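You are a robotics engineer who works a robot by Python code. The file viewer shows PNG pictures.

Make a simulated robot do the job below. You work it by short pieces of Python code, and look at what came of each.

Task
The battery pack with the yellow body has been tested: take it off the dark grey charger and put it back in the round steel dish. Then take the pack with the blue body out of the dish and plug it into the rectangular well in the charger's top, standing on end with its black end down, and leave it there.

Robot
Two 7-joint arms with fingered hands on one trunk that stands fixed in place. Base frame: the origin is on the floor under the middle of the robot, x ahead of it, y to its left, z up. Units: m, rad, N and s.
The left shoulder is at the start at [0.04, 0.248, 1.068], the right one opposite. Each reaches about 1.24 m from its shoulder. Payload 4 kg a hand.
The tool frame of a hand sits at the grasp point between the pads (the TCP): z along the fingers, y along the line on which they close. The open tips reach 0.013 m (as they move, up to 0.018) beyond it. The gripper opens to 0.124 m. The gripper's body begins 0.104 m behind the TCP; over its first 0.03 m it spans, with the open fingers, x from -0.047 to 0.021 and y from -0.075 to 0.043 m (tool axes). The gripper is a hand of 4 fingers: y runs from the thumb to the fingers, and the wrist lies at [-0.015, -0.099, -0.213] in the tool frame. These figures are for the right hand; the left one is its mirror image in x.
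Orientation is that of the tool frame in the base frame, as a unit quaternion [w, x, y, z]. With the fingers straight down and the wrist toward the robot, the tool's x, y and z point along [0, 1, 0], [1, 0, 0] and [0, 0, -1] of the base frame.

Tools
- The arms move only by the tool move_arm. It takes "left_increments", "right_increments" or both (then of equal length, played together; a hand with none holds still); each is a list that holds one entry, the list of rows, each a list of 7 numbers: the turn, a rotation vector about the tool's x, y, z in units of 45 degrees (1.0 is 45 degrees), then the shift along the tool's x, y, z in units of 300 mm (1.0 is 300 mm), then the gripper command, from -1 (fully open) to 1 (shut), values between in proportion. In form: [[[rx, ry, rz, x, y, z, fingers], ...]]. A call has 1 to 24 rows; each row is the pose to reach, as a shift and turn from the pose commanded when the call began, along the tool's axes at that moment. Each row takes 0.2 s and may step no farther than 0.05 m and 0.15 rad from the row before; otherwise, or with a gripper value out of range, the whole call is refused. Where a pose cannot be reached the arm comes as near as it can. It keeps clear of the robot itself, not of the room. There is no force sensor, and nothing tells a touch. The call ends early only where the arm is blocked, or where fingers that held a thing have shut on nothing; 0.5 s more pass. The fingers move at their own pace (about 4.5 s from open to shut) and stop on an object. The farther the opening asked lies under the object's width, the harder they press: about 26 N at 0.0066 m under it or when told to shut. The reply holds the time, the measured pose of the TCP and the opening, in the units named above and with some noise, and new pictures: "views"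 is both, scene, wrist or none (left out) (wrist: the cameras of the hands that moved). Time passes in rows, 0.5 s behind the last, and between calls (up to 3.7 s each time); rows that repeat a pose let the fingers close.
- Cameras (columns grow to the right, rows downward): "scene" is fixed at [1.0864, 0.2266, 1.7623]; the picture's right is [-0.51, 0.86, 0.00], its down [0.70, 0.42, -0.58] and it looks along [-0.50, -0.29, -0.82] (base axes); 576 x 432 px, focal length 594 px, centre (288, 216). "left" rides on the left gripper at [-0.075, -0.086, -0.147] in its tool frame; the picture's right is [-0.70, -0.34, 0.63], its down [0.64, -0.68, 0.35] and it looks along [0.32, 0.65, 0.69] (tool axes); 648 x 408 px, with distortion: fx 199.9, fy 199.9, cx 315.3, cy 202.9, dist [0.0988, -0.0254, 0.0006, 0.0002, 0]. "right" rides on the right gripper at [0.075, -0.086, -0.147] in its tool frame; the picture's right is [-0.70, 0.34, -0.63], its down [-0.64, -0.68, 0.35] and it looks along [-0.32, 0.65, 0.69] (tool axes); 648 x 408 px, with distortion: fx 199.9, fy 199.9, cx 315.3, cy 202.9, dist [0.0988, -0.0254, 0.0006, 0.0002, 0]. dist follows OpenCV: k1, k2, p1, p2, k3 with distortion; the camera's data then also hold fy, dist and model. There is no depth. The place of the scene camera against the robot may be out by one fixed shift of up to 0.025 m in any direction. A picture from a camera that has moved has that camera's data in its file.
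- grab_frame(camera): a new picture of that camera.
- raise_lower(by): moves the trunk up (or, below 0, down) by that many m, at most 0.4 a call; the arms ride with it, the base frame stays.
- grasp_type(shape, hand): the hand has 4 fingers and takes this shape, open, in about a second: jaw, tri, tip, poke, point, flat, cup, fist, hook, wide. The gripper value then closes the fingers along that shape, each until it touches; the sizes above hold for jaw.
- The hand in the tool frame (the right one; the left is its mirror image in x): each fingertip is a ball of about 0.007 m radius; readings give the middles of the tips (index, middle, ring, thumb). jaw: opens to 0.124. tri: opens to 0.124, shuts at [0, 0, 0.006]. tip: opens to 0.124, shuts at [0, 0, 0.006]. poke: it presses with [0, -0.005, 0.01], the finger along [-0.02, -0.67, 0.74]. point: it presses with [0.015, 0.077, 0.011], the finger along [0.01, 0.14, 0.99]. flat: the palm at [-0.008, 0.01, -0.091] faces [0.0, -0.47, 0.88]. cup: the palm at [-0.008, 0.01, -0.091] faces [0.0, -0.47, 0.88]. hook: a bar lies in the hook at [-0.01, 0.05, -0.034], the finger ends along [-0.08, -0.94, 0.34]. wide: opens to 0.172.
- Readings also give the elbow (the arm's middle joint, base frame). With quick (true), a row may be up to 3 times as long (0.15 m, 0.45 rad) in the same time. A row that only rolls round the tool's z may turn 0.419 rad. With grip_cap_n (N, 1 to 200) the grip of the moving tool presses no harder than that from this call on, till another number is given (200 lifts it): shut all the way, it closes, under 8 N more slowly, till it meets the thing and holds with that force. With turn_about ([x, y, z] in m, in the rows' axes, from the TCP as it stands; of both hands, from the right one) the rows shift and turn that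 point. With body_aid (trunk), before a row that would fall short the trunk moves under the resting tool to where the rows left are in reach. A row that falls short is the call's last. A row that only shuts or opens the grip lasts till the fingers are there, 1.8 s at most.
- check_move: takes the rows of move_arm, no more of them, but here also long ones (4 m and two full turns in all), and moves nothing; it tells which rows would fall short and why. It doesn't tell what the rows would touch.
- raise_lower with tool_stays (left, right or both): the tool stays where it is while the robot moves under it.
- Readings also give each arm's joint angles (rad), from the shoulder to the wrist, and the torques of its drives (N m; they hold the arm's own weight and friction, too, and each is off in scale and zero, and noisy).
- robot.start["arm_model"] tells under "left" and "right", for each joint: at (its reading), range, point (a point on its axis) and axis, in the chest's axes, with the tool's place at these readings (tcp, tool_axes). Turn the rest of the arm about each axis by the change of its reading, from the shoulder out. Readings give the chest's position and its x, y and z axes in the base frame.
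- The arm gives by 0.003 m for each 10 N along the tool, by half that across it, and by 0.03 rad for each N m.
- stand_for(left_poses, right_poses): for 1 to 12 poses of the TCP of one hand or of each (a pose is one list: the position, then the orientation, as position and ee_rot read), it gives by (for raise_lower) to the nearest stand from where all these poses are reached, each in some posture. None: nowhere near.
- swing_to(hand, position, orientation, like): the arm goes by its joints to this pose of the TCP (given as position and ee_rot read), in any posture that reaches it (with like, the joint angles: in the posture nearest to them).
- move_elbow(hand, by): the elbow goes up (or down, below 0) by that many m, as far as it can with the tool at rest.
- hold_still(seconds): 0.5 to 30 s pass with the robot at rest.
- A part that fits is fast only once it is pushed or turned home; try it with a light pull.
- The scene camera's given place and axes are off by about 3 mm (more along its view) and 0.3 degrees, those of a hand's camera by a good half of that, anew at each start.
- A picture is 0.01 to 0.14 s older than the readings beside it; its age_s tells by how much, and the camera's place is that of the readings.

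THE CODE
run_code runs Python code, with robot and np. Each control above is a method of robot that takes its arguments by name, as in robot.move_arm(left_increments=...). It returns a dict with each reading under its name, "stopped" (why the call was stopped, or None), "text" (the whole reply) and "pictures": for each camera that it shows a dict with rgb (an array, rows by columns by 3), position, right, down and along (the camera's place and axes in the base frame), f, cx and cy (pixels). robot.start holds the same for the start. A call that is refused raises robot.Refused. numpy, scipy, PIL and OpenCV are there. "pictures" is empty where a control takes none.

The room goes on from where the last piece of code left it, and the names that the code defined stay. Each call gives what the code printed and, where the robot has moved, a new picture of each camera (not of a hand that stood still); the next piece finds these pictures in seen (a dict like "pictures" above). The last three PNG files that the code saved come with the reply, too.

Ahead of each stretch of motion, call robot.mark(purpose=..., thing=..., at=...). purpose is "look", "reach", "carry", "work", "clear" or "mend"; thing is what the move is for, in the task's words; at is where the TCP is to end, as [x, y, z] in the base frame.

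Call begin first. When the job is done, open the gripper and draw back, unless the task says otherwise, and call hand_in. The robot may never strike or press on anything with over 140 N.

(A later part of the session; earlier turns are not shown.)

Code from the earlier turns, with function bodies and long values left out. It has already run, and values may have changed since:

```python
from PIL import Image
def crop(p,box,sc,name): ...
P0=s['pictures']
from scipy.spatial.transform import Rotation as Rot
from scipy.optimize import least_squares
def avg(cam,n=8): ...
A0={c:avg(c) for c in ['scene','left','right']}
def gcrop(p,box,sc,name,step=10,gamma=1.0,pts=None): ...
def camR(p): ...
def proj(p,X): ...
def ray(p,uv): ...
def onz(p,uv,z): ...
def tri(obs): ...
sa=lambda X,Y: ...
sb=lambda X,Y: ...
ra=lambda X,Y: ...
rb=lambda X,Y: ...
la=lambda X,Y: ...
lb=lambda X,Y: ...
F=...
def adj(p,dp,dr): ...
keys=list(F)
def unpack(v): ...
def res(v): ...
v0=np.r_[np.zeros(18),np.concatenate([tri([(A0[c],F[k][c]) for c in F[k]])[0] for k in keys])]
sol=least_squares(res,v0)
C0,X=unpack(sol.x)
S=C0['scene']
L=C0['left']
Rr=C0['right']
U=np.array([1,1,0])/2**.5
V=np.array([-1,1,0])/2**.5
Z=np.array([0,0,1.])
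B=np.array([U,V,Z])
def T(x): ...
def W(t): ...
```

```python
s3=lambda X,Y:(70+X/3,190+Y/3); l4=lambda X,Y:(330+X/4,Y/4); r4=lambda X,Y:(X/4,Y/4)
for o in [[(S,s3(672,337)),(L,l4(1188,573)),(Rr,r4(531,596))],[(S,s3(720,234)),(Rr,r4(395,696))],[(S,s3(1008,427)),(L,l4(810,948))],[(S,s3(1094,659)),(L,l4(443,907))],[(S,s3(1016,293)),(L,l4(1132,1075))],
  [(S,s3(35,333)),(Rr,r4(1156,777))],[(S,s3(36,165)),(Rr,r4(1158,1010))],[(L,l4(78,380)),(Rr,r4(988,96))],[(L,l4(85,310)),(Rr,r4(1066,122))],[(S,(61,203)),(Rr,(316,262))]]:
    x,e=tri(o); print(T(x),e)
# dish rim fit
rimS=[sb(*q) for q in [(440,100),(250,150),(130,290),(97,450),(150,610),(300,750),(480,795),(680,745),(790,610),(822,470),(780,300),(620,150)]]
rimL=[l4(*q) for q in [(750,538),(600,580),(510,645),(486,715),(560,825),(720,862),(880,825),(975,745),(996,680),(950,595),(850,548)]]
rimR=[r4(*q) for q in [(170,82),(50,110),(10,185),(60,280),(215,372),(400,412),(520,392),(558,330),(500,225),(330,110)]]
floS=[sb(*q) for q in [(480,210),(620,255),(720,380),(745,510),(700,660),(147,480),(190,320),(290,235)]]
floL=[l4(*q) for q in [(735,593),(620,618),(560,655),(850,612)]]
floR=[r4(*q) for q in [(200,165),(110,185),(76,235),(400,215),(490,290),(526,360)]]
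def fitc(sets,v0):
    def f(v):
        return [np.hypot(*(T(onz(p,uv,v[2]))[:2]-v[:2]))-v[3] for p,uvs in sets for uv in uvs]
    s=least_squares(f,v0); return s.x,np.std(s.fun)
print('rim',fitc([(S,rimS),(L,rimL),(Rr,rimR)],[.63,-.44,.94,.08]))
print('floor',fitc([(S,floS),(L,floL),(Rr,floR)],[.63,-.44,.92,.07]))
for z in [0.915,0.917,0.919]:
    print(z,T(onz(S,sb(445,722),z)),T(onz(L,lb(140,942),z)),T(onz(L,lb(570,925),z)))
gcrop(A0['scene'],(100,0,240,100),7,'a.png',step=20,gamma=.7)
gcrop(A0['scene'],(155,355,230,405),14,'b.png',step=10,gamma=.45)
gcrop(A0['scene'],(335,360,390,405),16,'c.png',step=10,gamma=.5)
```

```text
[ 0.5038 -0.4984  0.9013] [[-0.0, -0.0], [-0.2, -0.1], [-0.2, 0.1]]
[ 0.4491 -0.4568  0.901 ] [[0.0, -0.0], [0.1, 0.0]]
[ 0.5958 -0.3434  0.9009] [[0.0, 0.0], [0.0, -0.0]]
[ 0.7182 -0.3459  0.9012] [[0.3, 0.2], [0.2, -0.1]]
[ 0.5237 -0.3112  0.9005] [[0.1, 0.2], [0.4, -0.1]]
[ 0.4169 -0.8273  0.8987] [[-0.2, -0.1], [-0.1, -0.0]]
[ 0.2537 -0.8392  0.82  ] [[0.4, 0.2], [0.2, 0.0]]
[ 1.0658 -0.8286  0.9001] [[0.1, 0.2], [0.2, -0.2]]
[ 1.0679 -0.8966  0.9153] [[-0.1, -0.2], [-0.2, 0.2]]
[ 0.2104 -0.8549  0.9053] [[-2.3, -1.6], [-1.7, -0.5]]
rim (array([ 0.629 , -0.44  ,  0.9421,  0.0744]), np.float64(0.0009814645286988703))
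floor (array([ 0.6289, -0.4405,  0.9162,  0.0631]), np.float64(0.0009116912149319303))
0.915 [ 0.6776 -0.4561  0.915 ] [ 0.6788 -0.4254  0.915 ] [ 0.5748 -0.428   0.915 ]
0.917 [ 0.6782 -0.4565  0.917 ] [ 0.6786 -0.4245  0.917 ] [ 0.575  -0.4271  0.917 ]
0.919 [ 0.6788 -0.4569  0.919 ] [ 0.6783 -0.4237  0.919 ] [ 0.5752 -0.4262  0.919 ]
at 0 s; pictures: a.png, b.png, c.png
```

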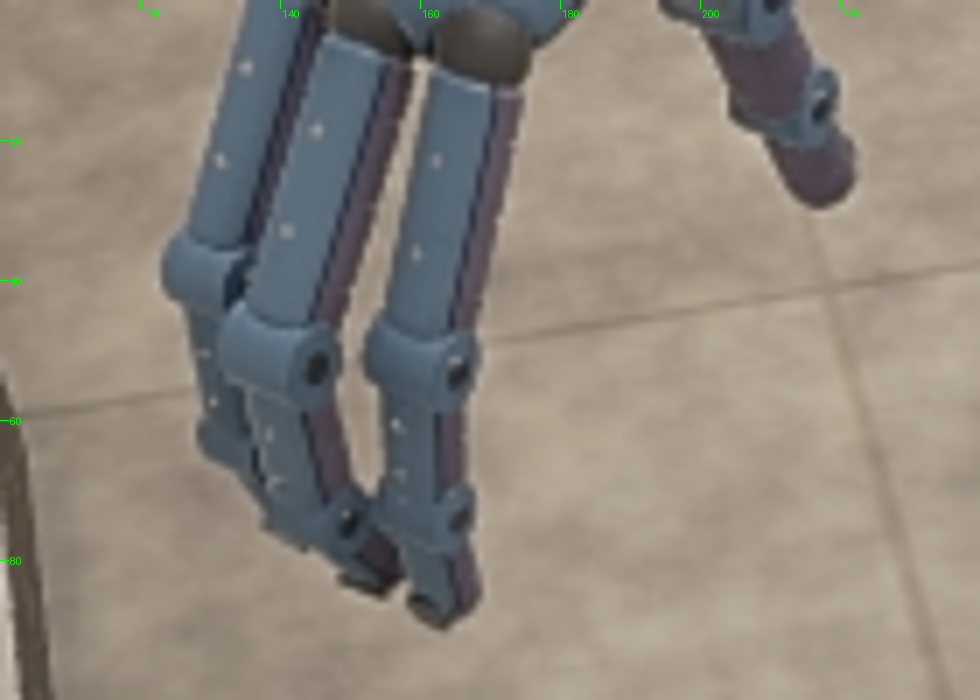

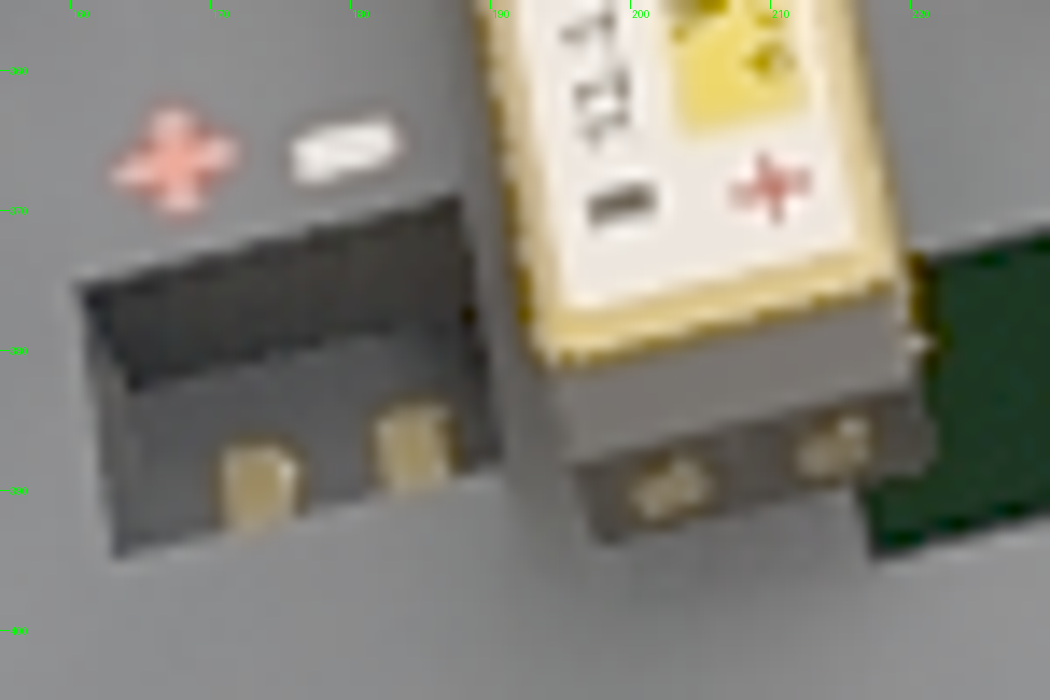

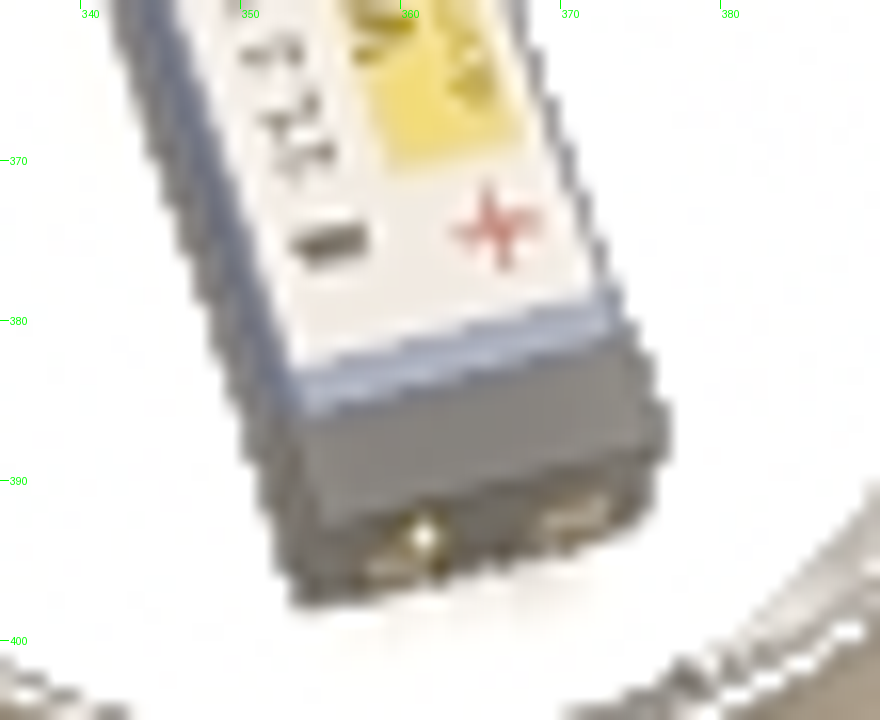

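```python
print('blue R',[T(onz(Rr,rb(*q),0.9398)) for q in [(435,212),(652,275),(437,545),(657,590)]])
def qR(q): return Rot.from_quat([q[1],q[2],q[3],q[0]]).as_matrix()
def Rq(R):
    q=Rot.from_matrix(R).as_quat(); return [q[3],q[0],q[1],q[2]]
last=robot.start
cmd={h:(np.array(last[h+'_position']),qR(last[h+'_ee_rot'])) for h in ['left','right']}
AM=robot.start['arm_model']
def fk(h,q,rd=None):
    rd=rd or last; m=AM[h]; R=np.eye(3); t=np.zeros(3); pts=[]
    for i in range(7):
        a=np.array(m['axis'][i]);a/=np.linalg.norm(a);p=np.array(m['point'][i])
        pts.append(R@p+t)
        Ri=Rot.from_rotvec(a*(q[i]-m['at'][i])).as_matrix()
        t=R@(p-Ri@p)+t; R=R@Ri
    Cc=np.array(rd['chest axes']).T; c=np.array(rd['chest position'])
    return Cc@(R@np.array(m['tcp'])+t)+c, Cc@R@np.array(m['tool_axes']).T, np.array(pts)@Cc.T+c
def ik(h,p,R,q0,w=0.01):
    lo,hi=np.array(AM[h]['range']).T
    def f(q):
        a,b,_=fk(h,q); return np.r_[(a-p)*3,Rot.from_matrix(R.T@b).as_rotvec(),w*(q-q0)]
    s=least_squares(f,np.clip(q0,lo+1e-3,hi-1e-3),bounds=(lo,hi)); return s.x,np.linalg.norm(s.fun[:6])
def ori(ysign,th):
    th=np.radians(th); z=np.sin(th)*U-np.cos(th)*Z; y=ysign*V
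    return np.array([np.cross(y,z),y,z]).T
def row(h,p,R,g):
    p0,R0=cmd[h]
    return [float(x) for x in np.r_[Rot.from_matrix(R0.T@R).as_rotvec()/(np.pi/4),R0.T@(p-p0)/0.3,g]]
def slerp(Ra,Rb,t): return Ra@Rot.from_rotvec(Rot.from_matrix(Ra.T@Rb).as_rotvec()*t).as_matrix()
def sim(h,poses,n=6,q=None):
    q=np.array(last[h+'_joint angles']) if q is None else q; pa,Ra=cmd[h]
    for p,R in poses:
        for t in np.linspace(0,1,n+1)[1:]:
            q,e=ik(h,pa+(p-pa)*t,slerp(Ra,R,t),q)
        pts=fk(h,q)[2]; print(np.round(q,2),round(e,3),'elb',T(pts[3]).round(2),'wr',T(pts[5]).round(2)); pa,Ra=p,R
K=(U-Z)/2**.5
def flip(R,a): return Rot.from_rotvec(K*np.radians(a)).as_matrix()@R
for h in ['left','right']:
  for sg in [1,-1]:
    th=22
    Rg=ori(1,th)
    poses=[(W([.59,-.44,1.03]),Rg),(W([.605,-.44,.934]),Rg),(W([.59,-.44,1.05]),Rg),(W([.56,-.48,1.12]),flip(Rg,sg*60)),(W([.56,-.56,1.14]),flip(Rg,sg*120)),(W([.6,-.694,1.1]),flip(Rg,180)),(W([.6,-.694,1.01]),flip(Rg,180))]
    print(h,sg); sim(h,poses)
    print(robot.check_move(**{h+'_increments':[[row(h,p,R,0) for p,R in poses]]})['text'])
```

```text
blue R [array([ 0.6663, -0.4236,  0.9398]), array([ 0.6689, -0.4579,  0.9398]), array([ 0.5724, -0.4245,  0.9398]), array([ 0.5742, -0.4564,  0.9398])]
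left 1
[ 2.57  0.01 -2.57  1.45  2.35 -1.74  3.  ] 0.228 elb [ 0.45 -0.12  1.44] wr [ 0.53 -0.56  1.25]
[ 2.42  0.04 -2.57  1.43  2.28 -1.69  3.  ] 0.294 elb [ 0.5  -0.15  1.38] wr [ 0.56 -0.57  1.16]
[ 2.59  0.01 -2.57  1.45  2.35 -1.76  3.  ] 0.21 elb [ 0.45 -0.12  1.45] wr [ 0.53 -0.56  1.27]
[ 2.65 -0.2  -2.54  1.52  1.88 -1.88  2.36] 0.0 elb [ 0.35 -0.17  1.46] wr [ 0.38 -0.59  1.23]
[ 2.7  -0.25 -2.54  1.63  1.38 -1.49  1.59] 0.0 elb [ 0.31 -0.17  1.47] wr [ 0.33 -0.57  1.2 ]
[ 2.59 -0.18 -2.57  1.5   1.11 -0.79  0.79] 0.0 elb [ 0.37 -0.18  1.44] wr [ 0.41 -0.59  1.19]
[ 2.47 -0.18 -2.57  1.53  0.96 -0.87  0.92] 0.0 elb [ 0.4  -0.21  1.39] wr [ 0.41 -0.59  1.1 ]
left hand would fall short: row 1, 2, 3, 4 (row 1: joint 3, 7 at its end (1 is at the shoulder); short by 0.042 m and 0.297 rad; another posture of the arm reaches the last pose; with body_aid the robot looks for a place from which the rows are in reach)
left fingertips at the last pose, as now bent (base frame): [[0.964, -0.116, 1.002], [0.968, -0.111, 1.018], [0.97, -0.111, 1.036], [0.866, -0.019, 1.011]]
left -1
[ 2.57  0.01 -2.57  1.45  2.35 -1.74  3.  ] 0.228 elb [ 0.45 -0.12  1.44] wr [ 0.53 -0.56  1.25]
[ 2.42  0.04 -2.57  1.43  2.28 -1.69  3.  ] 0.294 elb [ 0.5  -0.15  1.38] wr [ 0.56 -0.57  1.16]
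[ 2.59  0.01 -2.57  1.45  2.35 -1.76  3.  ] 0.21 elb [ 0.45 -0.12  1.45] wr [ 0.53 -0.56  1.27]
[ 2.66  0.27 -2.57  1.43  2.86 -1.31  3.  ] 0.822 elb [0.52 0.   1.46] wr [ 0.66 -0.45  1.36]
[ 1.83  0.75 -1.86  2.11  2.86  0.8   3.  ] 1.052 elb [0.72 0.09 1.1 ] wr [ 0.5  -0.32  1.  ]
[ 1.11 -0.4  -0.33  1.5   2.57  1.38  2.19] 0.0 elb [ 0.34 -0.29  0.83] wr [ 0.41 -0.6   1.19]
[ 0.97 -0.37 -0.37  1.53  2.54  1.29  2.25] 0.0 elb [ 0.33 -0.26  0.77] wr [ 0.41 -0.6   1.1 ]
left hand would fall short: row 1, 2, 3, 4 (row 1: joint 3, 7 at its end (1 is at the shoulder); short by 0.042 m and 0.297 rad; another posture of the arm reaches the last pose; with body_aid the robot looks for a place from which the rows are in reach)
left fingertips at the last pose, as now bent (base frame): [[0.964, -0.116, 1.002], [0.968, -0.111, 1.018], [0.97, -0.111, 1.036], [0.866, -0.019, 1.011]]
right 1
[ 2.54  0.13 -2.49  1.54 -2.86 -0.95 -2.22] 0.0 elb [ 0.09 -0.5   1.43] wr [ 0.52 -0.54  1.23]
[ 2.42  0.1  -2.51  1.55 -2.86 -0.84 -2.3 ] 0.0 elb [ 0.13 -0.52  1.38] wr [ 0.54 -0.54  1.14]
[ 2.56  0.12 -2.5   1.53 -2.85 -0.98 -2.21] 0.0 elb [ 0.08 -0.49  1.44] wr [ 0.52 -0.54  1.25]
[ 2.53  0.47 -2.4   1.74 -2.32 -0.59 -1.95] 0.0 elb [-0.05 -0.6   1.39] wr [ 0.4  -0.61  1.23]
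[ 2.61  0.51 -2.53  1.94 -0.71 -0.51 -2.66] 0.0 elb [-0.09 -0.59  1.41] wr [ 0.33 -0.59  1.18]
[ 2.56  0.36 -2.57  1.81  0.5  -0.67 -2.78] 0.0 elb [-0.01 -0.57  1.42] wr [ 0.4  -0.59  1.17]
[ 2.42  0.38 -2.54  1.83  0.35 -0.78 -2.7 ] 0.0 elb [ 0.01 -0.6   1.36] wr [ 0.4  -0.59  1.08]
right hand would fall short: row 1, 2, 3, 4, 5 (row 1: joint 7 at its end (1 is at the shoulder); short by 0.221 m and 1.257 rad; another posture of the arm reaches the last pose; with body_aid the robot looks for a place from which the rows are in reach)
right fingertips at the last pose, as now bent (base frame): [[0.968, -0.111, 1.018], [0.964, -0.115, 1.002], [0.957, -0.124, 0.988], [0.866, -0.018, 1.012]]
right -1
[ 2.54  0.13 -2.49  1.54 -2.86 -0.95 -2.22] 0.0 elb [ 0.09 -0.5   1.43] wr [ 0.52 -0.54  1.23]
[ 2.42  0.1  -2.51  1.55 -2.86 -0.84 -2.3 ] 0.0 elb [ 0.13 -0.52  1.38] wr [ 0.54 -0.54  1.14]
[ 2.56  0.12 -2.5   1.53 -2.85 -0.98 -2.21] 0.0 elb [ 0.08 -0.49  1.44] wr [ 0.52 -0.54  1.25]
[ 2.92 -0.08 -2.57  1.73 -2.86 -0.89 -2.85] 0.515 elb [ 0.05 -0.31  1.54] wr [ 0.48 -0.38  1.34]
[ 2.97 -0.37 -2.57  1.95 -2.86 -0.14 -3.  ] 1.249 elb [ 0.13 -0.18  1.51] wr [ 0.46 -0.26  1.18]
[ 2.97 -0.4  -2.57  2.32 -2.86  0.82 -3.  ] 2.1 elb [ 0.14 -0.17  1.51] wr [ 0.32 -0.25  1.07]
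[ 2.97 -0.4  -2.57  2.35 -2.86  0.75 -3.  ] 2.082 elb [ 0.14 -0.17  1.51] wr [ 0.3  -0.25  1.06]
right hand would fall short: row 1, 2, 3, 4 (row 1: joint 7 at its end (1 is at the shoulder); short by 0.221 m and 1.257 rad; another posture of the arm reaches the last pose; with body_aid the robot looks for a place from which the rows are in reach)
right fingertips at the last pose, as now bent (base frame): [[0.968, -0.111, 1.018], [0.964, -0.115, 1.002], [0.957, -0.124, 0.988], [0.866, -0.018, 1.012]]
at 0 s; pictures: scene
```

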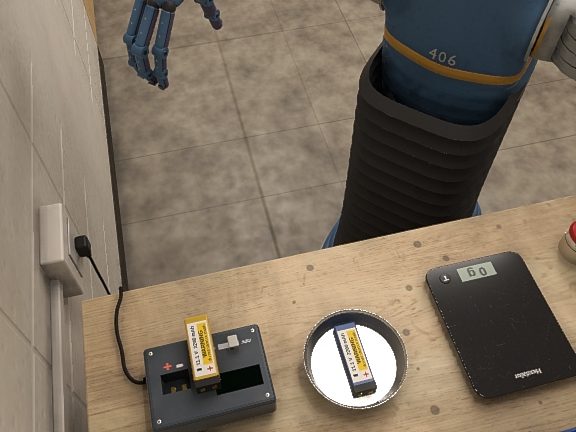

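```python
def rod(a,t):
    Kx=np.array([[0,-a[2],a[1]],[a[2],0,-a[0]],[-a[1],a[0],0]]); return np.eye(3)+np.sin(t)*Kx+(1-np.cos(t))*Kx@Kx
AX={h:np.array(AM[h]['axis'])/np.linalg.norm(AM[h]['axis'],axis=1)[:,None] for h in AM}; PT={h:np.array(AM[h]['point']) for h in AM}
def fk(h,q,rd=None):
    rd=rd or last; m=AM[h]; R=np.eye(3); t=np.zeros(3); pts=[]
    for i in range(7):
        p=PT[h][i]; pts.append(R@p+t); Ri=rod(AX[h][i],q[i]-m['at'][i]); t=R@(p-Ri@p)+t; R=R@Ri
    Cc=np.array(rd['chest axes']).T; c=np.array(rd['chest position'])
    return Cc@(R@np.array(m['tcp'])+t)+c, Cc@R@np.array(m['tool_axes']).T, np.array(pts)@Cc.T+c
def swiv(h,pts):
    d=pts[5]-pts[1]; d/=np.linalg.norm(d); dn=-Z+d*d[2]; dn/=np.linalg.norm(dn)
    o=np.cross(d,dn)*(1 if h=='left' else -1); e=pts[3]-pts[1]
    return np.arctan2(e@o,e@dn)
wrap=lambda a:(a+np.pi)%(2*np.pi)-np.pi
def iks(h,p,R,sw,q0):
    def f(q):
        a,b,pts=fk(h,q); return np.r_[(a-p)*3,Rot.from_matrix(R.T@b).as_rotvec(),wrap(swiv(h,pts)-sw)]
    s=least_squares(f,q0,method='lm'); return wrap(s.x),np.linalg.norm(s.fun)
for h in ['left','right']:
    q0=np.array(last[h+'_joint angles']); print(h,'start swivel',np.degrees(swiv(h,fk(h,q0)[2])),q0)
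    for name,p,R in [('pick+V 20',[.605,-.44,.934],ori(1,20)),('pick+V 45',[.605,-.44,.934],ori(1,45)),('ins-V 70',[.6,-.694,1.01],ori(-1,70)),('ins-V 45',[.6,-.694,1.01],ori(-1,45)),('pick-V 20',[.605,-.44,.934],ori(-1,20)),('ins+V 70',[.6,-.694,1.01],ori(1,70)),('yel-V 10',[.59,-.65,.97],ori(-1,10))]:
        print(' ',name); q=q0
        for sw in [150,120,90,60,30]:
            q,e=iks(h,W(p),R,np.radians(sw),q); pts=fk(h,q)[2]
            print('    ',sw,q.round(2),round(e,3),T(pts[3]).round(2))
```

```text
left start swivel 49.72091346249825 [ 1.674  0.84  -0.641  1.827  1.197 -2.016  0.691]
  pick+V 20
     150 [ 2.42  0.08 -2.5   1.58  2.23 -1.63 -2.91] 0.0 [ 0.51 -0.13  1.38]
     120 [ 2.15  0.31 -2.06  1.58  1.92 -1.97 -2.72] 0.0 [ 0.62 -0.09  1.26]
     90 [ 1.78  0.39 -1.54  1.58  1.6  -2.35 -2.64] 0.0 [ 0.67 -0.08  1.1 ]
     60 [ 1.42  0.29 -1.03  1.58  1.13 -2.72 -2.77] 0.0 [ 0.64 -0.11  0.94]
     30 [ 1.16  0.05 -0.6   1.58 -0.32 -2.9   2.37] 0.0 [ 0.53 -0.17  0.82]
  pick+V 45
     150 [ 2.39  0.02 -2.46  1.67  1.96 -1.73 -2.53] 0.0 [ 0.49 -0.16  1.37]
     120 [ 2.1   0.25 -2.05  1.67  1.65 -2.12 -2.43] 0.0 [ 0.61 -0.12  1.24]
     90 [ 1.72  0.34 -1.57  1.67  1.27 -2.51 -2.49] 0.0 [ 0.66 -0.11  1.07]
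     60 [ 1.35  0.25 -1.08  1.67  0.39 -2.82 -3.08] 0.0 [ 0.61 -0.12  0.9 ]
     30 [ 1.06  0.01 -0.67  1.67 -0.95 -2.69  2.13] 0.0 [ 0.5  -0.17  0.77]
  ins-V 70
     150 [ 2.37 -0.07 -2.41  1.54  0.85 -1.03  0.8 ] 0.0 [ 0.46 -0.2   1.36]
     120 [ 2.09  0.14 -2.01  1.54  0.61 -1.28  0.5 ] 0.0 [ 0.58 -0.17  1.24]
     90 [ 1.75  0.21 -1.55  1.54  0.31 -1.45  0.15] 0.0 [ 0.62 -0.16  1.08]
     60 [ 1.4   0.13 -1.1   1.54 -0.02 -1.5  -0.22] 0.0 [ 0.58 -0.18  0.92]
     30 [ 1.13 -0.09 -0.7   1.54 -0.35 -1.43 -0.59] 0.0 [ 0.47 -0.22  0.81]
  ins-V 45
     150 [ 2.43 -0.01 -2.42  1.47  1.29 -0.7   0.68] 0.0 [ 0.47 -0.16  1.39]
     120 [ 2.16  0.19 -1.99  1.47  1.03 -1.04  0.49] 0.0 [ 0.58 -0.14  1.28]
     90 [ 1.82  0.25 -1.51  1.47  0.75 -1.32  0.24] 0.0 [ 0.63 -0.15  1.12]
     60 [ 1.49  0.15 -1.04  1.47  0.41 -1.52 -0.06] 0.0 [ 0.6  -0.18  0.97]
     30 [ 1.25 -0.08 -0.63  1.47  0.04 -1.6  -0.41] 0.0 [ 0.5  -0.23  0.86]
  pick-V 20
     150 [ 2.66  0.32 -2.66  2.    1.24 -0.33  0.94] 0.0 [0.53 0.02 1.45]
     120 [ 2.35  0.64 -2.21  2.    1.23 -0.76  0.65] 0.0 [0.66 0.09 1.31]
     90 [ 1.81  0.77 -1.54  2.    1.09 -1.18  0.43] 0.0 [0.72 0.11 1.11]
     60 [ 1.29  0.62 -0.89  2.    0.88 -1.56  0.18] 0.0 [0.69 0.06 0.91]
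     30 [ 1.    0.29 -0.45  2.    0.57 -1.87 -0.16] 0.0 [ 0.58 -0.04  0.76]
  ins+V 70
     150 [ 2.04 -0.38 -2.46  0.73  1.56 -2.07 -2.79] 0.0 [ 0.37 -0.33  1.19]
     120 [ 1.9  -0.27 -2.02  0.73  1.03 -2.26 -2.85] 0.0 [ 0.43 -0.32  1.14]
     90 [ 1.72 -0.23 -1.57  0.73  0.41 -2.39 -3.05] 0.0 [ 0.45 -0.31  1.07]
     60 [ 1.54 -0.27 -1.12  0.73 -0.29 -2.4   2.95] 0.0 [ 0.43 -0.32  1.  ]
     30 [ 1.39 -0.39 -0.68  0.73 -0.93 -2.29  2.73] 0.0 [ 0.37 -0.33  0.94]
  yel-V 10
     150 [ 2.44  0.1  -2.51  1.45  2.3  -0.41  0.05] 0.0 [ 0.51 -0.12  1.39]
     120 [ 2.18  0.32 -2.05  1.45  1.69 -0.74  0.32] 0.0 [ 0.62 -0.08  1.28]
     90 [ 1.84  0.39 -1.52  1.45  1.32 -1.1   0.29] 0.0 [ 0.67 -0.08  1.13]
     60 [ 1.5   0.29 -1.    1.45  0.99 -1.43  0.14] 0.0 [ 0.64 -0.12  0.98]
     30 [ 1.26  0.05 -0.56  1.45  0.61 -1.69 -0.11] 0.0 [ 0.55 -0.19  0.87]
right start swivel 62.513976148504845 [ 1.798  0.86  -0.819  2.093 -1.756  1.998 -2.087]
  pick+V 20
     150 [ 2.42  0.09 -2.51  1.53 -2.88 -0.88 -2.26] 0.0 [ 0.13 -0.51  1.38]
     120 [ 2.15  0.32 -2.06  1.53  2.73 -0.91 -1.78] 0.0 [ 0.09 -0.62  1.26]
     90 [ 1.79  0.4  -1.54  1.53  2.18 -1.14 -1.44] 0.0 [ 0.08 -0.67  1.11]
     60 [ 1.44  0.29 -1.02  1.53  1.77 -1.49 -1.29] 0.0 [ 0.12 -0.64  0.95]
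     30 [ 1.19  0.05 -0.58  1.53  1.4  -1.86 -1.28] 0.0 [ 0.18 -0.54  0.83]
  pick+V 45
     150 [ 2.46  0.17 -2.57  1.75 -2.35 -0.61 -3.04] 0.0 [ 0.09 -0.54  1.39]
     120 [ 2.17  0.44 -2.12  1.75  2.93 -0.48 -2.25] 0.0 [ 0.03 -0.65  1.26]
     90 [ 1.75  0.55 -1.56  1.75  2.11 -0.73 -1.66] 0.0 [ 0.01 -0.7   1.08]
     60 [ 1.33  0.44 -1.    1.75  1.68 -1.12 -1.49] 0.0 [ 0.04 -0.66  0.9 ]
     30 [ 1.05  0.16 -0.56  1.75  1.37 -1.54 -1.51] 0.0 [ 0.11 -0.55  0.77]
  ins-V 70
     150 [ 2.48  0.28 -2.67  1.83  0.26 -0.76 -2.48] 0.0 [ 0.04 -0.57  1.39]
     120 [ 2.19  0.58 -2.2   1.83  0.34 -0.89 -3.03] 0.0 [-0.04 -0.68  1.26]
     90 [ 1.72  0.71 -1.57  1.83  0.32 -1.04  2.76] 0.0 [-0.07 -0.72  1.07]
     60 [ 1.24  0.58 -0.94  1.83  0.24 -1.16  2.29] 0.0 [-0.04 -0.68  0.88]
     30 [ 0.96  0.28 -0.47  1.83  0.1  -1.23  1.84] 0.0 [ 0.04 -0.57  0.75]
  ins-V 45
     150 [ 2.53  0.24 -2.61  1.72 -2.09  0.6  -0.24] 0.0 [ 0.04 -0.54  1.42]
     120 [ 2.25  0.52 -2.14  1.72 -2.19  0.95 -0.56] 0.0 [-0.02 -0.66  1.29]
     90 [ 1.81  0.62 -1.54  1.72 -2.38  1.26 -0.86] 0.0 [-0.03 -0.71  1.11]
     60 [ 1.39  0.5  -0.95  1.72 -2.65  1.5  -1.2 ] 0.0 [ 0.02 -0.68  0.94]
     30 [ 1.12  0.21 -0.49  1.72 -2.97  1.63 -1.58] 0.0 [ 0.1  -0.58  0.81]
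  pick-V 20
     150 [ 2.5  -0.01 -2.35  1.79 -1.59  1.02 -0.56] 0.0 [ 0.15 -0.45  1.42]
     120 [ 2.18  0.2  -1.96  1.79 -1.88  1.44 -0.63] 0.0 [ 0.13 -0.59  1.28]
     90 [ 1.78  0.27 -1.52  1.79 -2.2   1.82 -0.82] 0.0 [ 0.14 -0.64  1.1 ]
     60 [ 1.39  0.17 -1.08  1.79 -2.65  2.1  -1.17] 0.0 [ 0.17 -0.59  0.92]
     30 [ 1.08 -0.08 -0.72  1.79  3.05  2.18 -1.66] 0.0 [ 0.2  -0.46  0.78]
  ins+V 70
     150 [ 2.37  0.34 -2.74  1.41 -2.18 -1.01  2.83] 0.0 [ 0.03 -0.61  1.34]
     120 [ 2.14  0.6  -2.22  1.41 -2.8  -0.8  -3.1 ] 0.0 [-0.05 -0.69  1.23]
     90 [ 1.75  0.71 -1.57  1.41  2.75 -0.81 -2.61] 0.0 [-0.07 -0.72  1.08]
     60 [ 1.36  0.6  -0.92  1.41  2.15 -1.03 -2.27] 0.0 [-0.04 -0.7   0.94]
     30 [ 1.14  0.35 -0.4   1.41  1.71 -1.36 -2.14] 0.0 [ 0.04 -0.62  0.83]
  yel-V 10
     150 [ 2.46  0.11 -2.51  1.52 -1.4   1.   -1.12] 0.0 [ 0.11 -0.51  1.4 ]
     120 [ 2.19  0.34 -2.05  1.52 -1.77  1.37 -1.13] 0.0 [ 0.07 -0.62  1.28]
     90 [ 1.83  0.41 -1.52  1.52 -2.14  1.71 -1.27] 0.0 [ 0.07 -0.67  1.13]
     60 [ 1.48  0.31 -1.    1.52 -2.58  1.98 -1.54] 0.0 [ 0.11 -0.64  0.97]
     30 [ 1.24  0.06 -0.56  1.52 -3.13  2.08 -1.94] 0.0 [ 0.18 -0.55  0.85]
at 0 s; pictures: none, as the robot has not moved
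```

```python
x,e=tri([(L,l4(248,228)),(Rr,r4(1103,265))]); print('tile',T(x),e)
print('skirting',T(onz(S,(127,280),0)),T(onz(S,(104,60),0)))
th=20
Rg=ori(-1,th)
for sg in [1,-1]:
    poses=[(W([.59,-.44,1.02]),Rg),(W([.612,-.44,.938]),Rg),(W([.60,-.44,1.03]),Rg),(W([.54,-.49,1.10]),flip(Rg,sg*60)),(W([.46,-.56,1.11]),flip(Rg,sg*120)),(W([.38,-.64,1.10]),flip(Rg,180)),(W([.6,-.694,1.06]),flip(Rg,180)),(W([.6,-.694,0.99]),flip(Rg,180))]
    print(sg); sim('right',poses)
    print(robot.check_move(right_increments=[[row('right',p,R,0) for p,R in poses]])['text'])
for t in [0,10,-10]:
    Ry=ori(-1,t)
    poses=[(W([.59,-.65,1.06]),Ry),(W([.59,-.65,.975]),Ry),(W([.59,-.65,1.03]),Ry),(W([.63,-.44,1.03]),Ry),(W([.63,-.44,.938]),Ry),(W([.66,-.40,1.1]),Ry)]
    sim('left',poses)
    print(robot.check_move(left_increments=[[row('left',p,R,0) for p,R in poses]])['text'])
# well depth
for z in [0.925,0.93,0.935]:
    print(z,T(onz(S,(155+128/14,355+392/14),z)),T(onz(S,(155+260/14,355+470/14),z)),T(onz(S,(155+412/14,355+430/14),z)))
```

```text
tile [ 0.9147 -0.9002  0.9118] [[0.1, 0.2], [0.2, -0.1]]
skirting [-0.1548 -0.8976  0.    ] [-1.2981 -0.8922 -0.    ]
1
[ 1.72  0.26 -1.28  1.8  -2.26  2.01 -0.97] 0.0 elb [ 0.15 -0.63  1.08] wr [ 0.5  -0.34  1.22]
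[ 1.64  0.24 -1.35  1.77 -2.35  1.93 -0.93] 0.0 elb [ 0.15 -0.63  1.04] wr [ 0.53 -0.34  1.13]
[ 1.73  0.24 -1.27  1.77 -2.26  2.   -0.98] 0.0 elb [ 0.15 -0.63  1.09] wr [ 0.51 -0.34  1.23]
[ 1.78  0.38 -1.14  1.6  -1.51  2.01 -0.21] 0.0 elb [ 0.09 -0.67  1.12] wr [ 0.49 -0.51  1.33]
[ 1.56  0.65 -0.9   1.68 -1.08  1.68  0.5 ] 0.0 elb [-0.05 -0.71  1.02] wr [ 0.35 -0.68  1.28]
[ 1.27  0.98 -0.73  1.9  -0.89  1.02  1.09] 0.0 elb [-0.24 -0.7   0.96] wr [ 0.18 -0.74  1.19]
[ 1.41  0.58 -0.88  1.4  -1.02  1.08  0.94] 0.0 elb [-0.02 -0.7   0.95] wr [ 0.4  -0.79  1.15]
[ 1.32  0.59 -0.88  1.42 -1.03  1.04  0.86] 0.0 elb [-0.04 -0.69  0.92] wr [ 0.4  -0.79  1.08]
right hand would fall short: row 8 (row 8: joint 5, 7 at its end (1 is at the shoulder); short by 0.037 m and 0.017 rad; another posture of the arm reaches the last pose; with body_aid the robot looks for a place from which the rows are in reach)
right fingertips at the last pose, as now bent (base frame): [[0.867, -0.017, 0.983], [0.871, -0.013, 0.999], [0.871, -0.012, 1.017], [0.964, -0.116, 0.992]]
-1
[ 1.72  0.26 -1.28  1.8  -2.26  2.01 -0.97] 0.0 elb [ 0.15 -0.63  1.08] wr [ 0.5  -0.34  1.22]
[ 1.64  0.24 -1.35  1.77 -2.35  1.93 -0.93] 0.0 elb [ 0.15 -0.63  1.04] wr [ 0.53 -0.34  1.13]
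[ 1.73  0.24 -1.27  1.77 -2.26  2.   -0.98] 0.0 elb [ 0.15 -0.63  1.09] wr [ 0.51 -0.34  1.23]
[ 1.92  0.54 -1.49  2.11 -2.62  1.48 -1.64] 0.0 elb [ 0.01 -0.69  1.17] wr [ 0.37 -0.37  1.21]
[ 1.99  0.98 -1.67  2.21 -2.86  0.43 -2.32] 0.0 elb [-0.22 -0.71  1.15] wr [ 0.23 -0.54  1.16]
[ 2.6   0.95 -2.48  1.9  -2.86 -0.76 -3.  ] 0.011 elb [-0.28 -0.65  1.3 ] wr [ 0.19 -0.74  1.19]
[ 2.18  0.61 -2.19  1.4  -2.86 -0.81 -3.  ] 0.0 elb [-0.05 -0.68  1.25] wr [ 0.4  -0.79  1.15]
[ 2.11  0.6  -2.19  1.4  -2.86 -0.79 -3.  ] 0.066 elb [-0.04 -0.69  1.22] wr [ 0.41 -0.79  1.09]
right hand would fall short: row 8 (row 8: joint 5, 7 at its end (1 is at the shoulder); short by 0.037 m and 0.017 rad; another posture of the arm reaches the last pose; with body_aid the robot looks for a place from which the rows are in reach)
right fingertips at the last pose, as now bent (base frame): [[0.867, -0.017, 0.983], [0.871, -0.013, 0.999], [0.871, -0.012, 1.017], [0.964, -0.116, 0.992]]
[ 1.57  0.24 -0.88  1.33  1.14 -1.52  0.13] 0.0 elb [ 0.63 -0.14  1.02] wr [ 0.6  -0.55  1.27]
[ 1.47  0.27 -0.91  1.39  1.09 -1.45  0.13] 0.0 elb [ 0.63 -0.13  0.96] wr [ 0.61 -0.55  1.19]
[ 1.53  0.25 -0.89  1.36  1.12 -1.5   0.13] 0.0 elb [ 0.63 -0.14  1.  ] wr [ 0.61 -0.55  1.24]
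[ 1.4   0.6  -0.75  1.8   1.27 -1.6   0.19] 0.0 elb [0.7  0.04 0.95] wr [ 0.65 -0.34  1.24]
[ 1.27  0.64 -0.78  1.84  1.2  -1.5   0.17] 0.0 elb [0.69 0.07 0.9 ] wr [ 0.65 -0.34  1.15]
[ 1.47  0.64 -0.7   1.76  1.36 -1.67  0.15] 0.0 elb [0.71 0.06 0.99] wr [ 0.68 -0.3   1.31]
every row is in reach
left fingertips at the last pose, as now bent (base frame): [[0.792, 0.128, 1.097], [0.804, 0.14, 1.096], [0.816, 0.151, 1.101], [0.7, 0.231, 1.101]]
[ 1.6   0.25 -0.95  1.39  1.03 -1.52  0.12] 0.0 elb [ 0.64 -0.14  1.03] wr [ 0.57 -0.55  1.27]
[ 1.5   0.28 -0.99  1.45  0.98 -1.44  0.14] 0.0 elb [ 0.64 -0.12  0.98] wr [ 0.57 -0.55  1.19]
[ 1.56  0.26 -0.96  1.42  1.02 -1.49  0.12] 0.0 elb [ 0.64 -0.14  1.01] wr [ 0.57 -0.55  1.24]
[ 1.44  0.63 -0.84  1.86  1.16 -1.59  0.17] 0.0 elb [0.71 0.05 0.97] wr [ 0.61 -0.34  1.24]
[ 1.32  0.66 -0.87  1.91  1.07 -1.49  0.17] 0.0 elb [0.7  0.07 0.92] wr [ 0.61 -0.34  1.15]
[ 1.52  0.67 -0.78  1.82  1.26 -1.65  0.12] 0.0 elb [0.72 0.07 1.01] wr [ 0.64 -0.3   1.31]
every row is in reach
left fingertips at the last pose, as now bent (base frame): [[0.792, 0.129, 1.095], [0.804, 0.14, 1.098], [0.816, 0.151, 1.106], [0.7, 0.231, 1.101]]
[ 1.54  0.23 -0.8   1.27  1.23 -1.53  0.14] 0.0 elb [ 0.63 -0.15  1.  ] wr [ 0.64 -0.55  1.27]
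[ 1.44  0.25 -0.83  1.33  1.19 -1.45  0.13] 0.0 elb [ 0.63 -0.13  0.95] wr [ 0.64 -0.55  1.18]
[ 1.5   0.24 -0.81  1.3   1.22 -1.5   0.14] 0.0 elb [ 0.63 -0.14  0.98] wr [ 0.64 -0.55  1.24]
[ 1.35  0.58 -0.67  1.73  1.37 -1.61  0.21] 0.0 elb [0.69 0.03 0.93] wr [ 0.68 -0.34  1.24]
[ 1.22  0.61 -0.7   1.78  1.31 -1.51  0.17] 0.0 elb [0.68 0.06 0.88] wr [ 0.68 -0.34  1.15]
[ 1.43  0.62 -0.62  1.69  1.45 -1.69  0.19] 0.0 elb [0.71 0.05 0.97] wr [ 0.71 -0.3   1.31]
every row is in reach
left fingertips at the last pose, as now bent (base frame): [[0.791, 0.127, 1.098], [0.803, 0.139, 1.095], [0.816, 0.151, 1.097], [0.699, 0.231, 1.101]]
0.925 [ 0.5937 -0.7132  0.925 ] [ 0.605  -0.7013  0.925 ] [ 0.6047 -0.6858  0.925 ]
0.93 [ 0.5957 -0.7126  0.93  ] [ 0.6069 -0.7008  0.93  ] [ 0.6066 -0.6853  0.93  ]
0.935 [ 0.5977 -0.712   0.935 ] [ 0.6088 -0.7003  0.935 ] [ 0.6085 -0.6849  0.935 ]
at 0 s; pictures: scene
```

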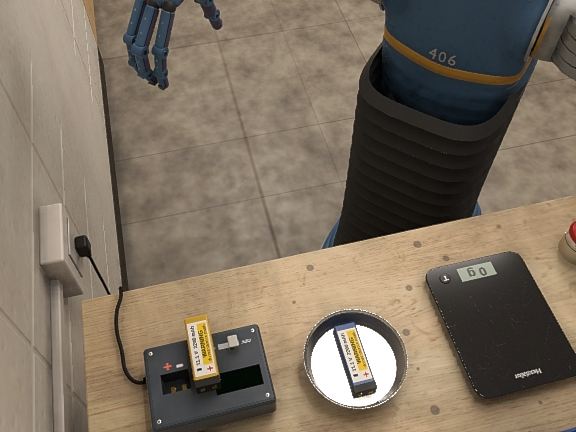

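```python
def rows(h,poses):
    out=[];prev=np.zeros(3)
    for p,R,g in poses:
        r=row(h,p,R,g); v=np.array(r[:3]); n=np.linalg.norm(v)
        if n>1e-6:
            v2=v*(n-8)/n
            if np.linalg.norm(v2-prev)<np.linalg.norm(v-prev): v=v2
        r[:3]=[float(a) for a in v]; prev=v; out.append(r)
    return [out]
sg=1
poses=[(W([.59,-.44,1.02]),Rg),(W([.612,-.44,.938]),Rg),(W([.60,-.44,1.03]),Rg),(W([.54,-.49,1.08]),flip(Rg,sg*60)),(W([.46,-.56,1.09]),flip(Rg,sg*120)),(W([.38,-.64,1.10]),flip(Rg,180)),(W([.6,-.694,1.06]),flip(Rg,180)),(W([.6,-.694,0.98]),flip(Rg,180))]
print(robot.check_move(right_increments=rows('right',[(p,R,0) for p,R in poses]))['text'])
from scipy.interpolate import BSpline
def gv(w): return float(np.clip(1-2*w/0.124,-1,1))
grip={'left':-1.0,'right':-1.0}
def ease(n,a=0.25):
    t=np.linspace(0,1,2001); v=np.minimum(1,np.minimum(t,1-t)/a+0.05); s=np.cumsum(v); s=(s-s[0])/(s[-1]-s[0])
    return np.interp(np.arange(1,n+1)/n,t,s)
def curve(ctrl,s):
    ctrl=np.array(ctrl,float); k=min(2,len(ctrl)-1); m=len(ctrl)
    kn=np.r_[[0]*k,np.linspace(0,1,m-k+1),[1]*k]; P=BSpline(kn,ctrl,k)(np.linspace(0,1,1000))
    d=np.r_[0,np.cumsum(np.linalg.norm(np.diff(P,axis=0),axis=1))]; d/=max(d[-1],1e-9)
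    return np.array([np.interp(s,d,P[:,i]) for i in range(3)]).T
def path(h,via,R1,g1,n,rspan=(0,1),a=0.25,start=None):
    p0,R0=start or cmd[h]; s=ease(n,a); P=curve([p0]+list(via),s)
    return [(P[i],slerp(R0,R1,np.clip((s[i]-rspan[0])/(rspan[1]-rspan[0]),0,1)),g1) for i in range(n)]
def steps(h,ps):
    pp=[cmd[h]]+[x[:2] for x in ps]
    return max(np.linalg.norm(b[0]-a[0]) for a,b in zip(pp,pp[1:])),max(Rot.from_matrix(a[1].T@b[1]).magnitude() for a,b in zip(pp,pp[1:]))
def meas(h,rd=None):
    rd=rd or last; return np.array(rd[h+'_position']),qR(rd[h+'_ee_rot'])
def report(h):
    p,R=meas(h)
    print(h,'T',T(p),'err mm',(T(p-cmd[h][0])*1000).round(1),'rot err',T(Rot.from_matrix(R@cmd[h][1].T).as_rotvec()).round(4),'gap',last[h+'_finger_gap'])
    print('  q',last[h+'_joint angles'],'elbow',T(last[h+'_elbow']).round(3)); print('  tau',last[h+'_joint torques'])
    print('  tips',np.array(last[h+'_fingertips']).tolist()); print('  tipsT',[T(p+R@t).round(4).tolist() for t in np.array(last[h+'_fingertips'])])
LOG=[]
def go(left=None,right=None,**kw):
    global last
    a={}
    for h,ps in (('left',left),('right',right)):
        if ps: a[h+'_increments']=rows(h,ps)
    last=robot.move_arm(**a,**kw); LOG.append(last)
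    print('t',last['time_s'],'stopped',last['stopped'],'chest',last['chest position'])
    if last['stopped']: print(last['text'])
    for h,ps in (('left',left),('right',right)):
        if ps: cmd[h]=ps[-1][:2]; grip[h]=ps[-1][2]; report(h)
print('under left arm',[T(onz(L,uv,0.901)).round(2) for uv in [(300,405),(400,405),(500,405),(640,405),(312,355)]], T(onz(S,(574,250),0.901)))
# pre-grasp
ctr=W([.615,-.44,.9295]); pg=ctr-0.009*Rg[:,2]
pre=pg-0.065*Rg[:,2]
ps=path('right',[pre-0.12*Rg[:,2],pre],Rg,gv(0.06),16,rspan=(0,.9)); print(steps('right',ps),T(pre))
print(robot.check_move(right_increments=rows('right',ps))['text'])
g=robot.grab_frame(camera='right'); print(g.keys())
```

```text
every row is in reach
right fingertips at the last pose, as now bent (base frame): [[0.867, -0.017, 0.973], [0.871, -0.013, 0.989], [0.871, -0.012, 1.007], [0.964, -0.116, 0.982]]
under left arm [array([0.97, 0.11, 0.9 ]), array([ 0.76, -0.02,  0.9 ]), array([ 0.63, -0.09,  0.9 ]), array([ 0.5 , -0.16,  0.9 ]), array([0.97, 0.01, 0.9 ])] [ 0.5244 -0.0143  0.901 ]
(np.float64(0.03597004083576892), 0.07678552178572255) [ 0.5897 -0.44    0.999 ]
every row is in reach
right fingertips at the last pose, as now bent (base frame): [[0.783, 0.063, 0.999], [0.771, 0.051, 0.993], [0.76, 0.038, 0.992], [0.679, 0.154, 1.0]]
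dict_keys(['stopped', 'text', 'taken', 'pictures'])
at 0 s; pictures: scene
```

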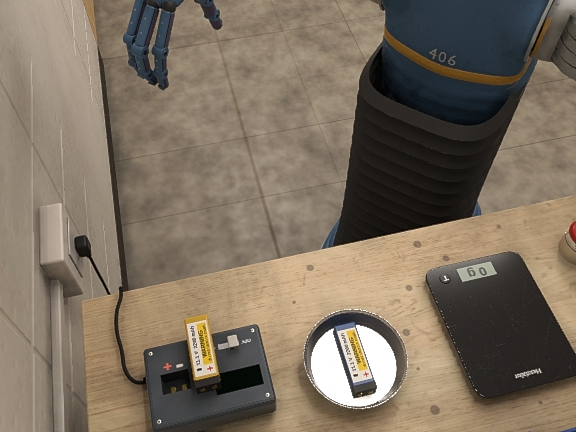

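```python
robot.mark(purpose='reach',thing='the pack with the blue body',at=[float(x) for x in pg])
go(right=ps)
A1={c:avg(c) for c in ['scene','left','right']}
gcrop(A1['right'],(170,100,420,330),4,'a.png',step=20,gamma=.8)
```

```text
t 4.2 stopped None chest [0.0067, 0.0027, 1.0714]
right T [ 0.5882 -0.4391  1.0012] err mm [-1.5  0.9  2.2] rot err [-0.0029 -0.0046  0.0004] gap 0.0621
  q [2.005, 0.298, -1.627, 1.829, -1.998, 1.738, -0.764] elbow [ 0.115 -0.631  1.209]
  tau [35.21, -0.39, 15.52, -2.37, -0.66, 0.23, -0.12]
  tips [[0.0083, 0.0377, 0.0054], [-0.009, 0.0371, 0.0056], [-0.0247, 0.0381, 0.0002], [0.0005, -0.0392, 0.006]]
  tipsT [[0.5978, -0.4768, 0.9991], [0.5817, -0.4762, 0.9929], [0.5651, -0.4772, 0.9926], [0.5907, -0.3999, 0.9956]]
at 4 s; pictures: scene, right, a.png
```

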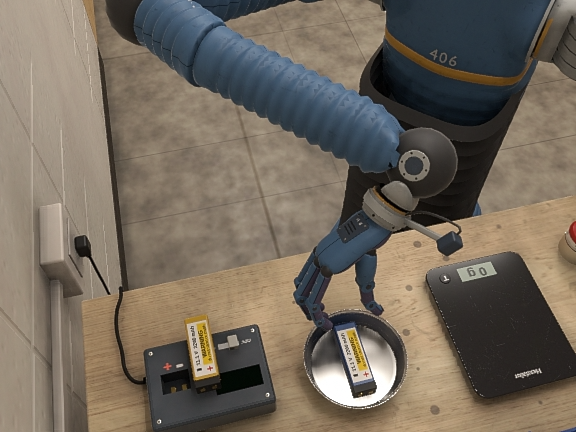

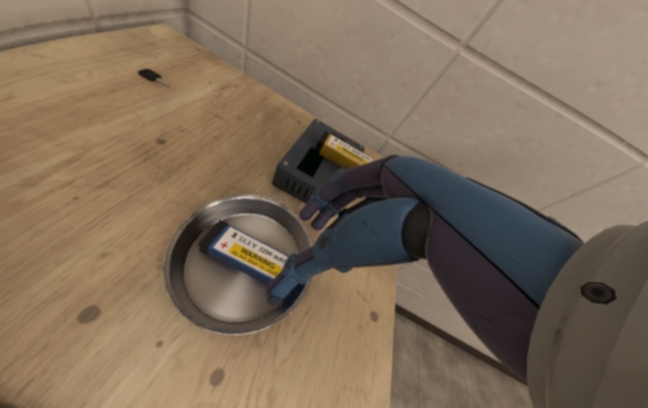

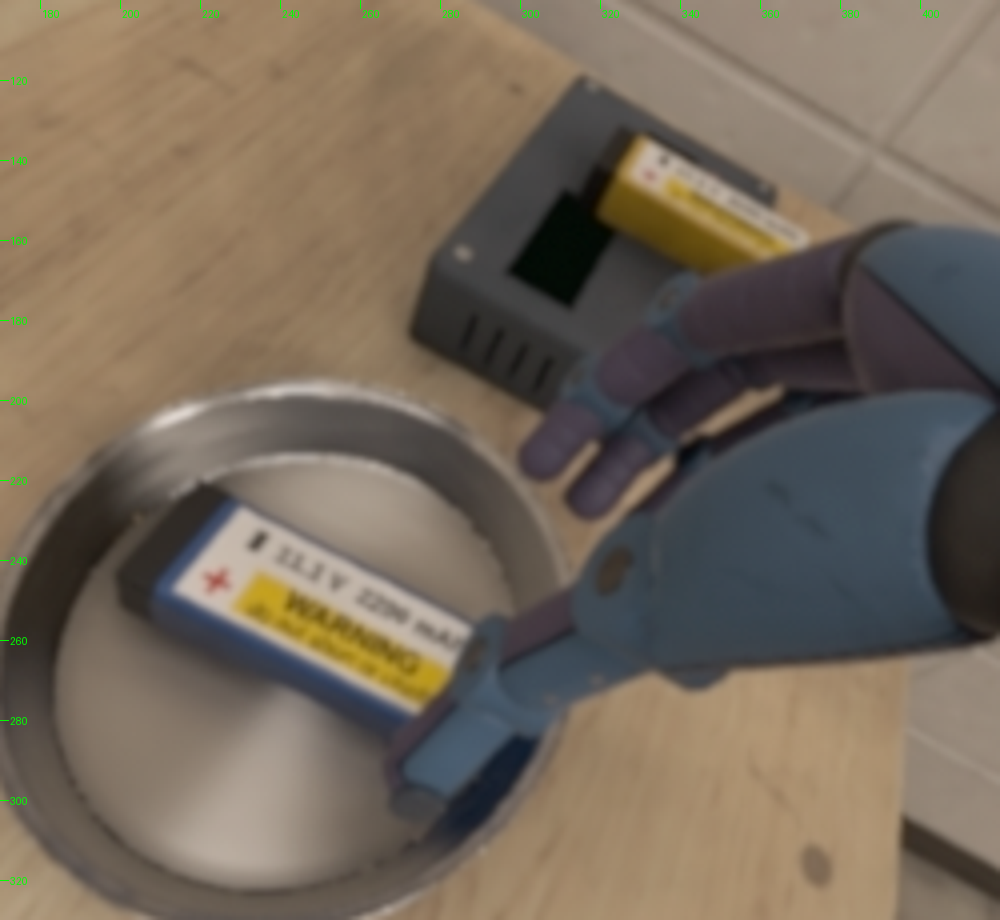

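```python
CAMT={h:(meas(h,robot.start)[1].T@(P0[h]['position']-meas(h,robot.start)[0]),meas(h,robot.start)[1].T@camR(P0[h])) for h in ['left','right']}
print(CAMT)
def toolfrom(h,p):
    R=camR(p)@CAMT[h][1].T; return p['position']-R@CAMT[h][0],R
A1b=avg('right')
for p in [A1['right'],A1b]:
    a,R=toolfrom('right',p); print(T(a),T(Rot.from_matrix(R@cmd['right'][1].T).as_rotvec()))
XX=dict(zip(keys,X))
def box(u0,u1,v0,v1,z0,z1): return np.array([W([u,v,z]) for u in (u0,u1) for v in (v0,v1) for z in (z0,z1)])
pts=np.r_[X,box(.575,.6786,-.456,-.424,.916,.94)]
gcrop(A1b,(185,205,315,300),8,'a.png',step=10,gamma=.7,pts=proj(A1b,pts))
gcrop(A1b,(265,110,380,205),8,'b.png',step=10,gamma=.7,pts=proj(A1b,pts))
gcrop(A1['scene'],(320,310,395,405),10,'c.png',step=10,gamma=.7,pts=proj(S,pts))
```

```text
{'left': (array([-0.0748, -0.0846, -0.1467]), array([[-0.6983,  0.6429,  0.3147],
       [-0.3369, -0.6832,  0.6479],
       [ 0.6316,  0.3464,  0.6936]])), 'right': (array([ 0.0734, -0.0863, -0.1463]), array([[-0.6956, -0.6449, -0.3165],
       [ 0.3352, -0.6811,  0.651 ],
       [-0.6354,  0.3467,  0.69  ]]))}
[ 0.5897 -0.4391  1.0009] [-0.0013 -0.0028  0.0004]
[ 0.5897 -0.4391  1.0009] [-0.0013 -0.0028  0.0004]
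at 4 s; pictures: a.png, b.png, c.png
```

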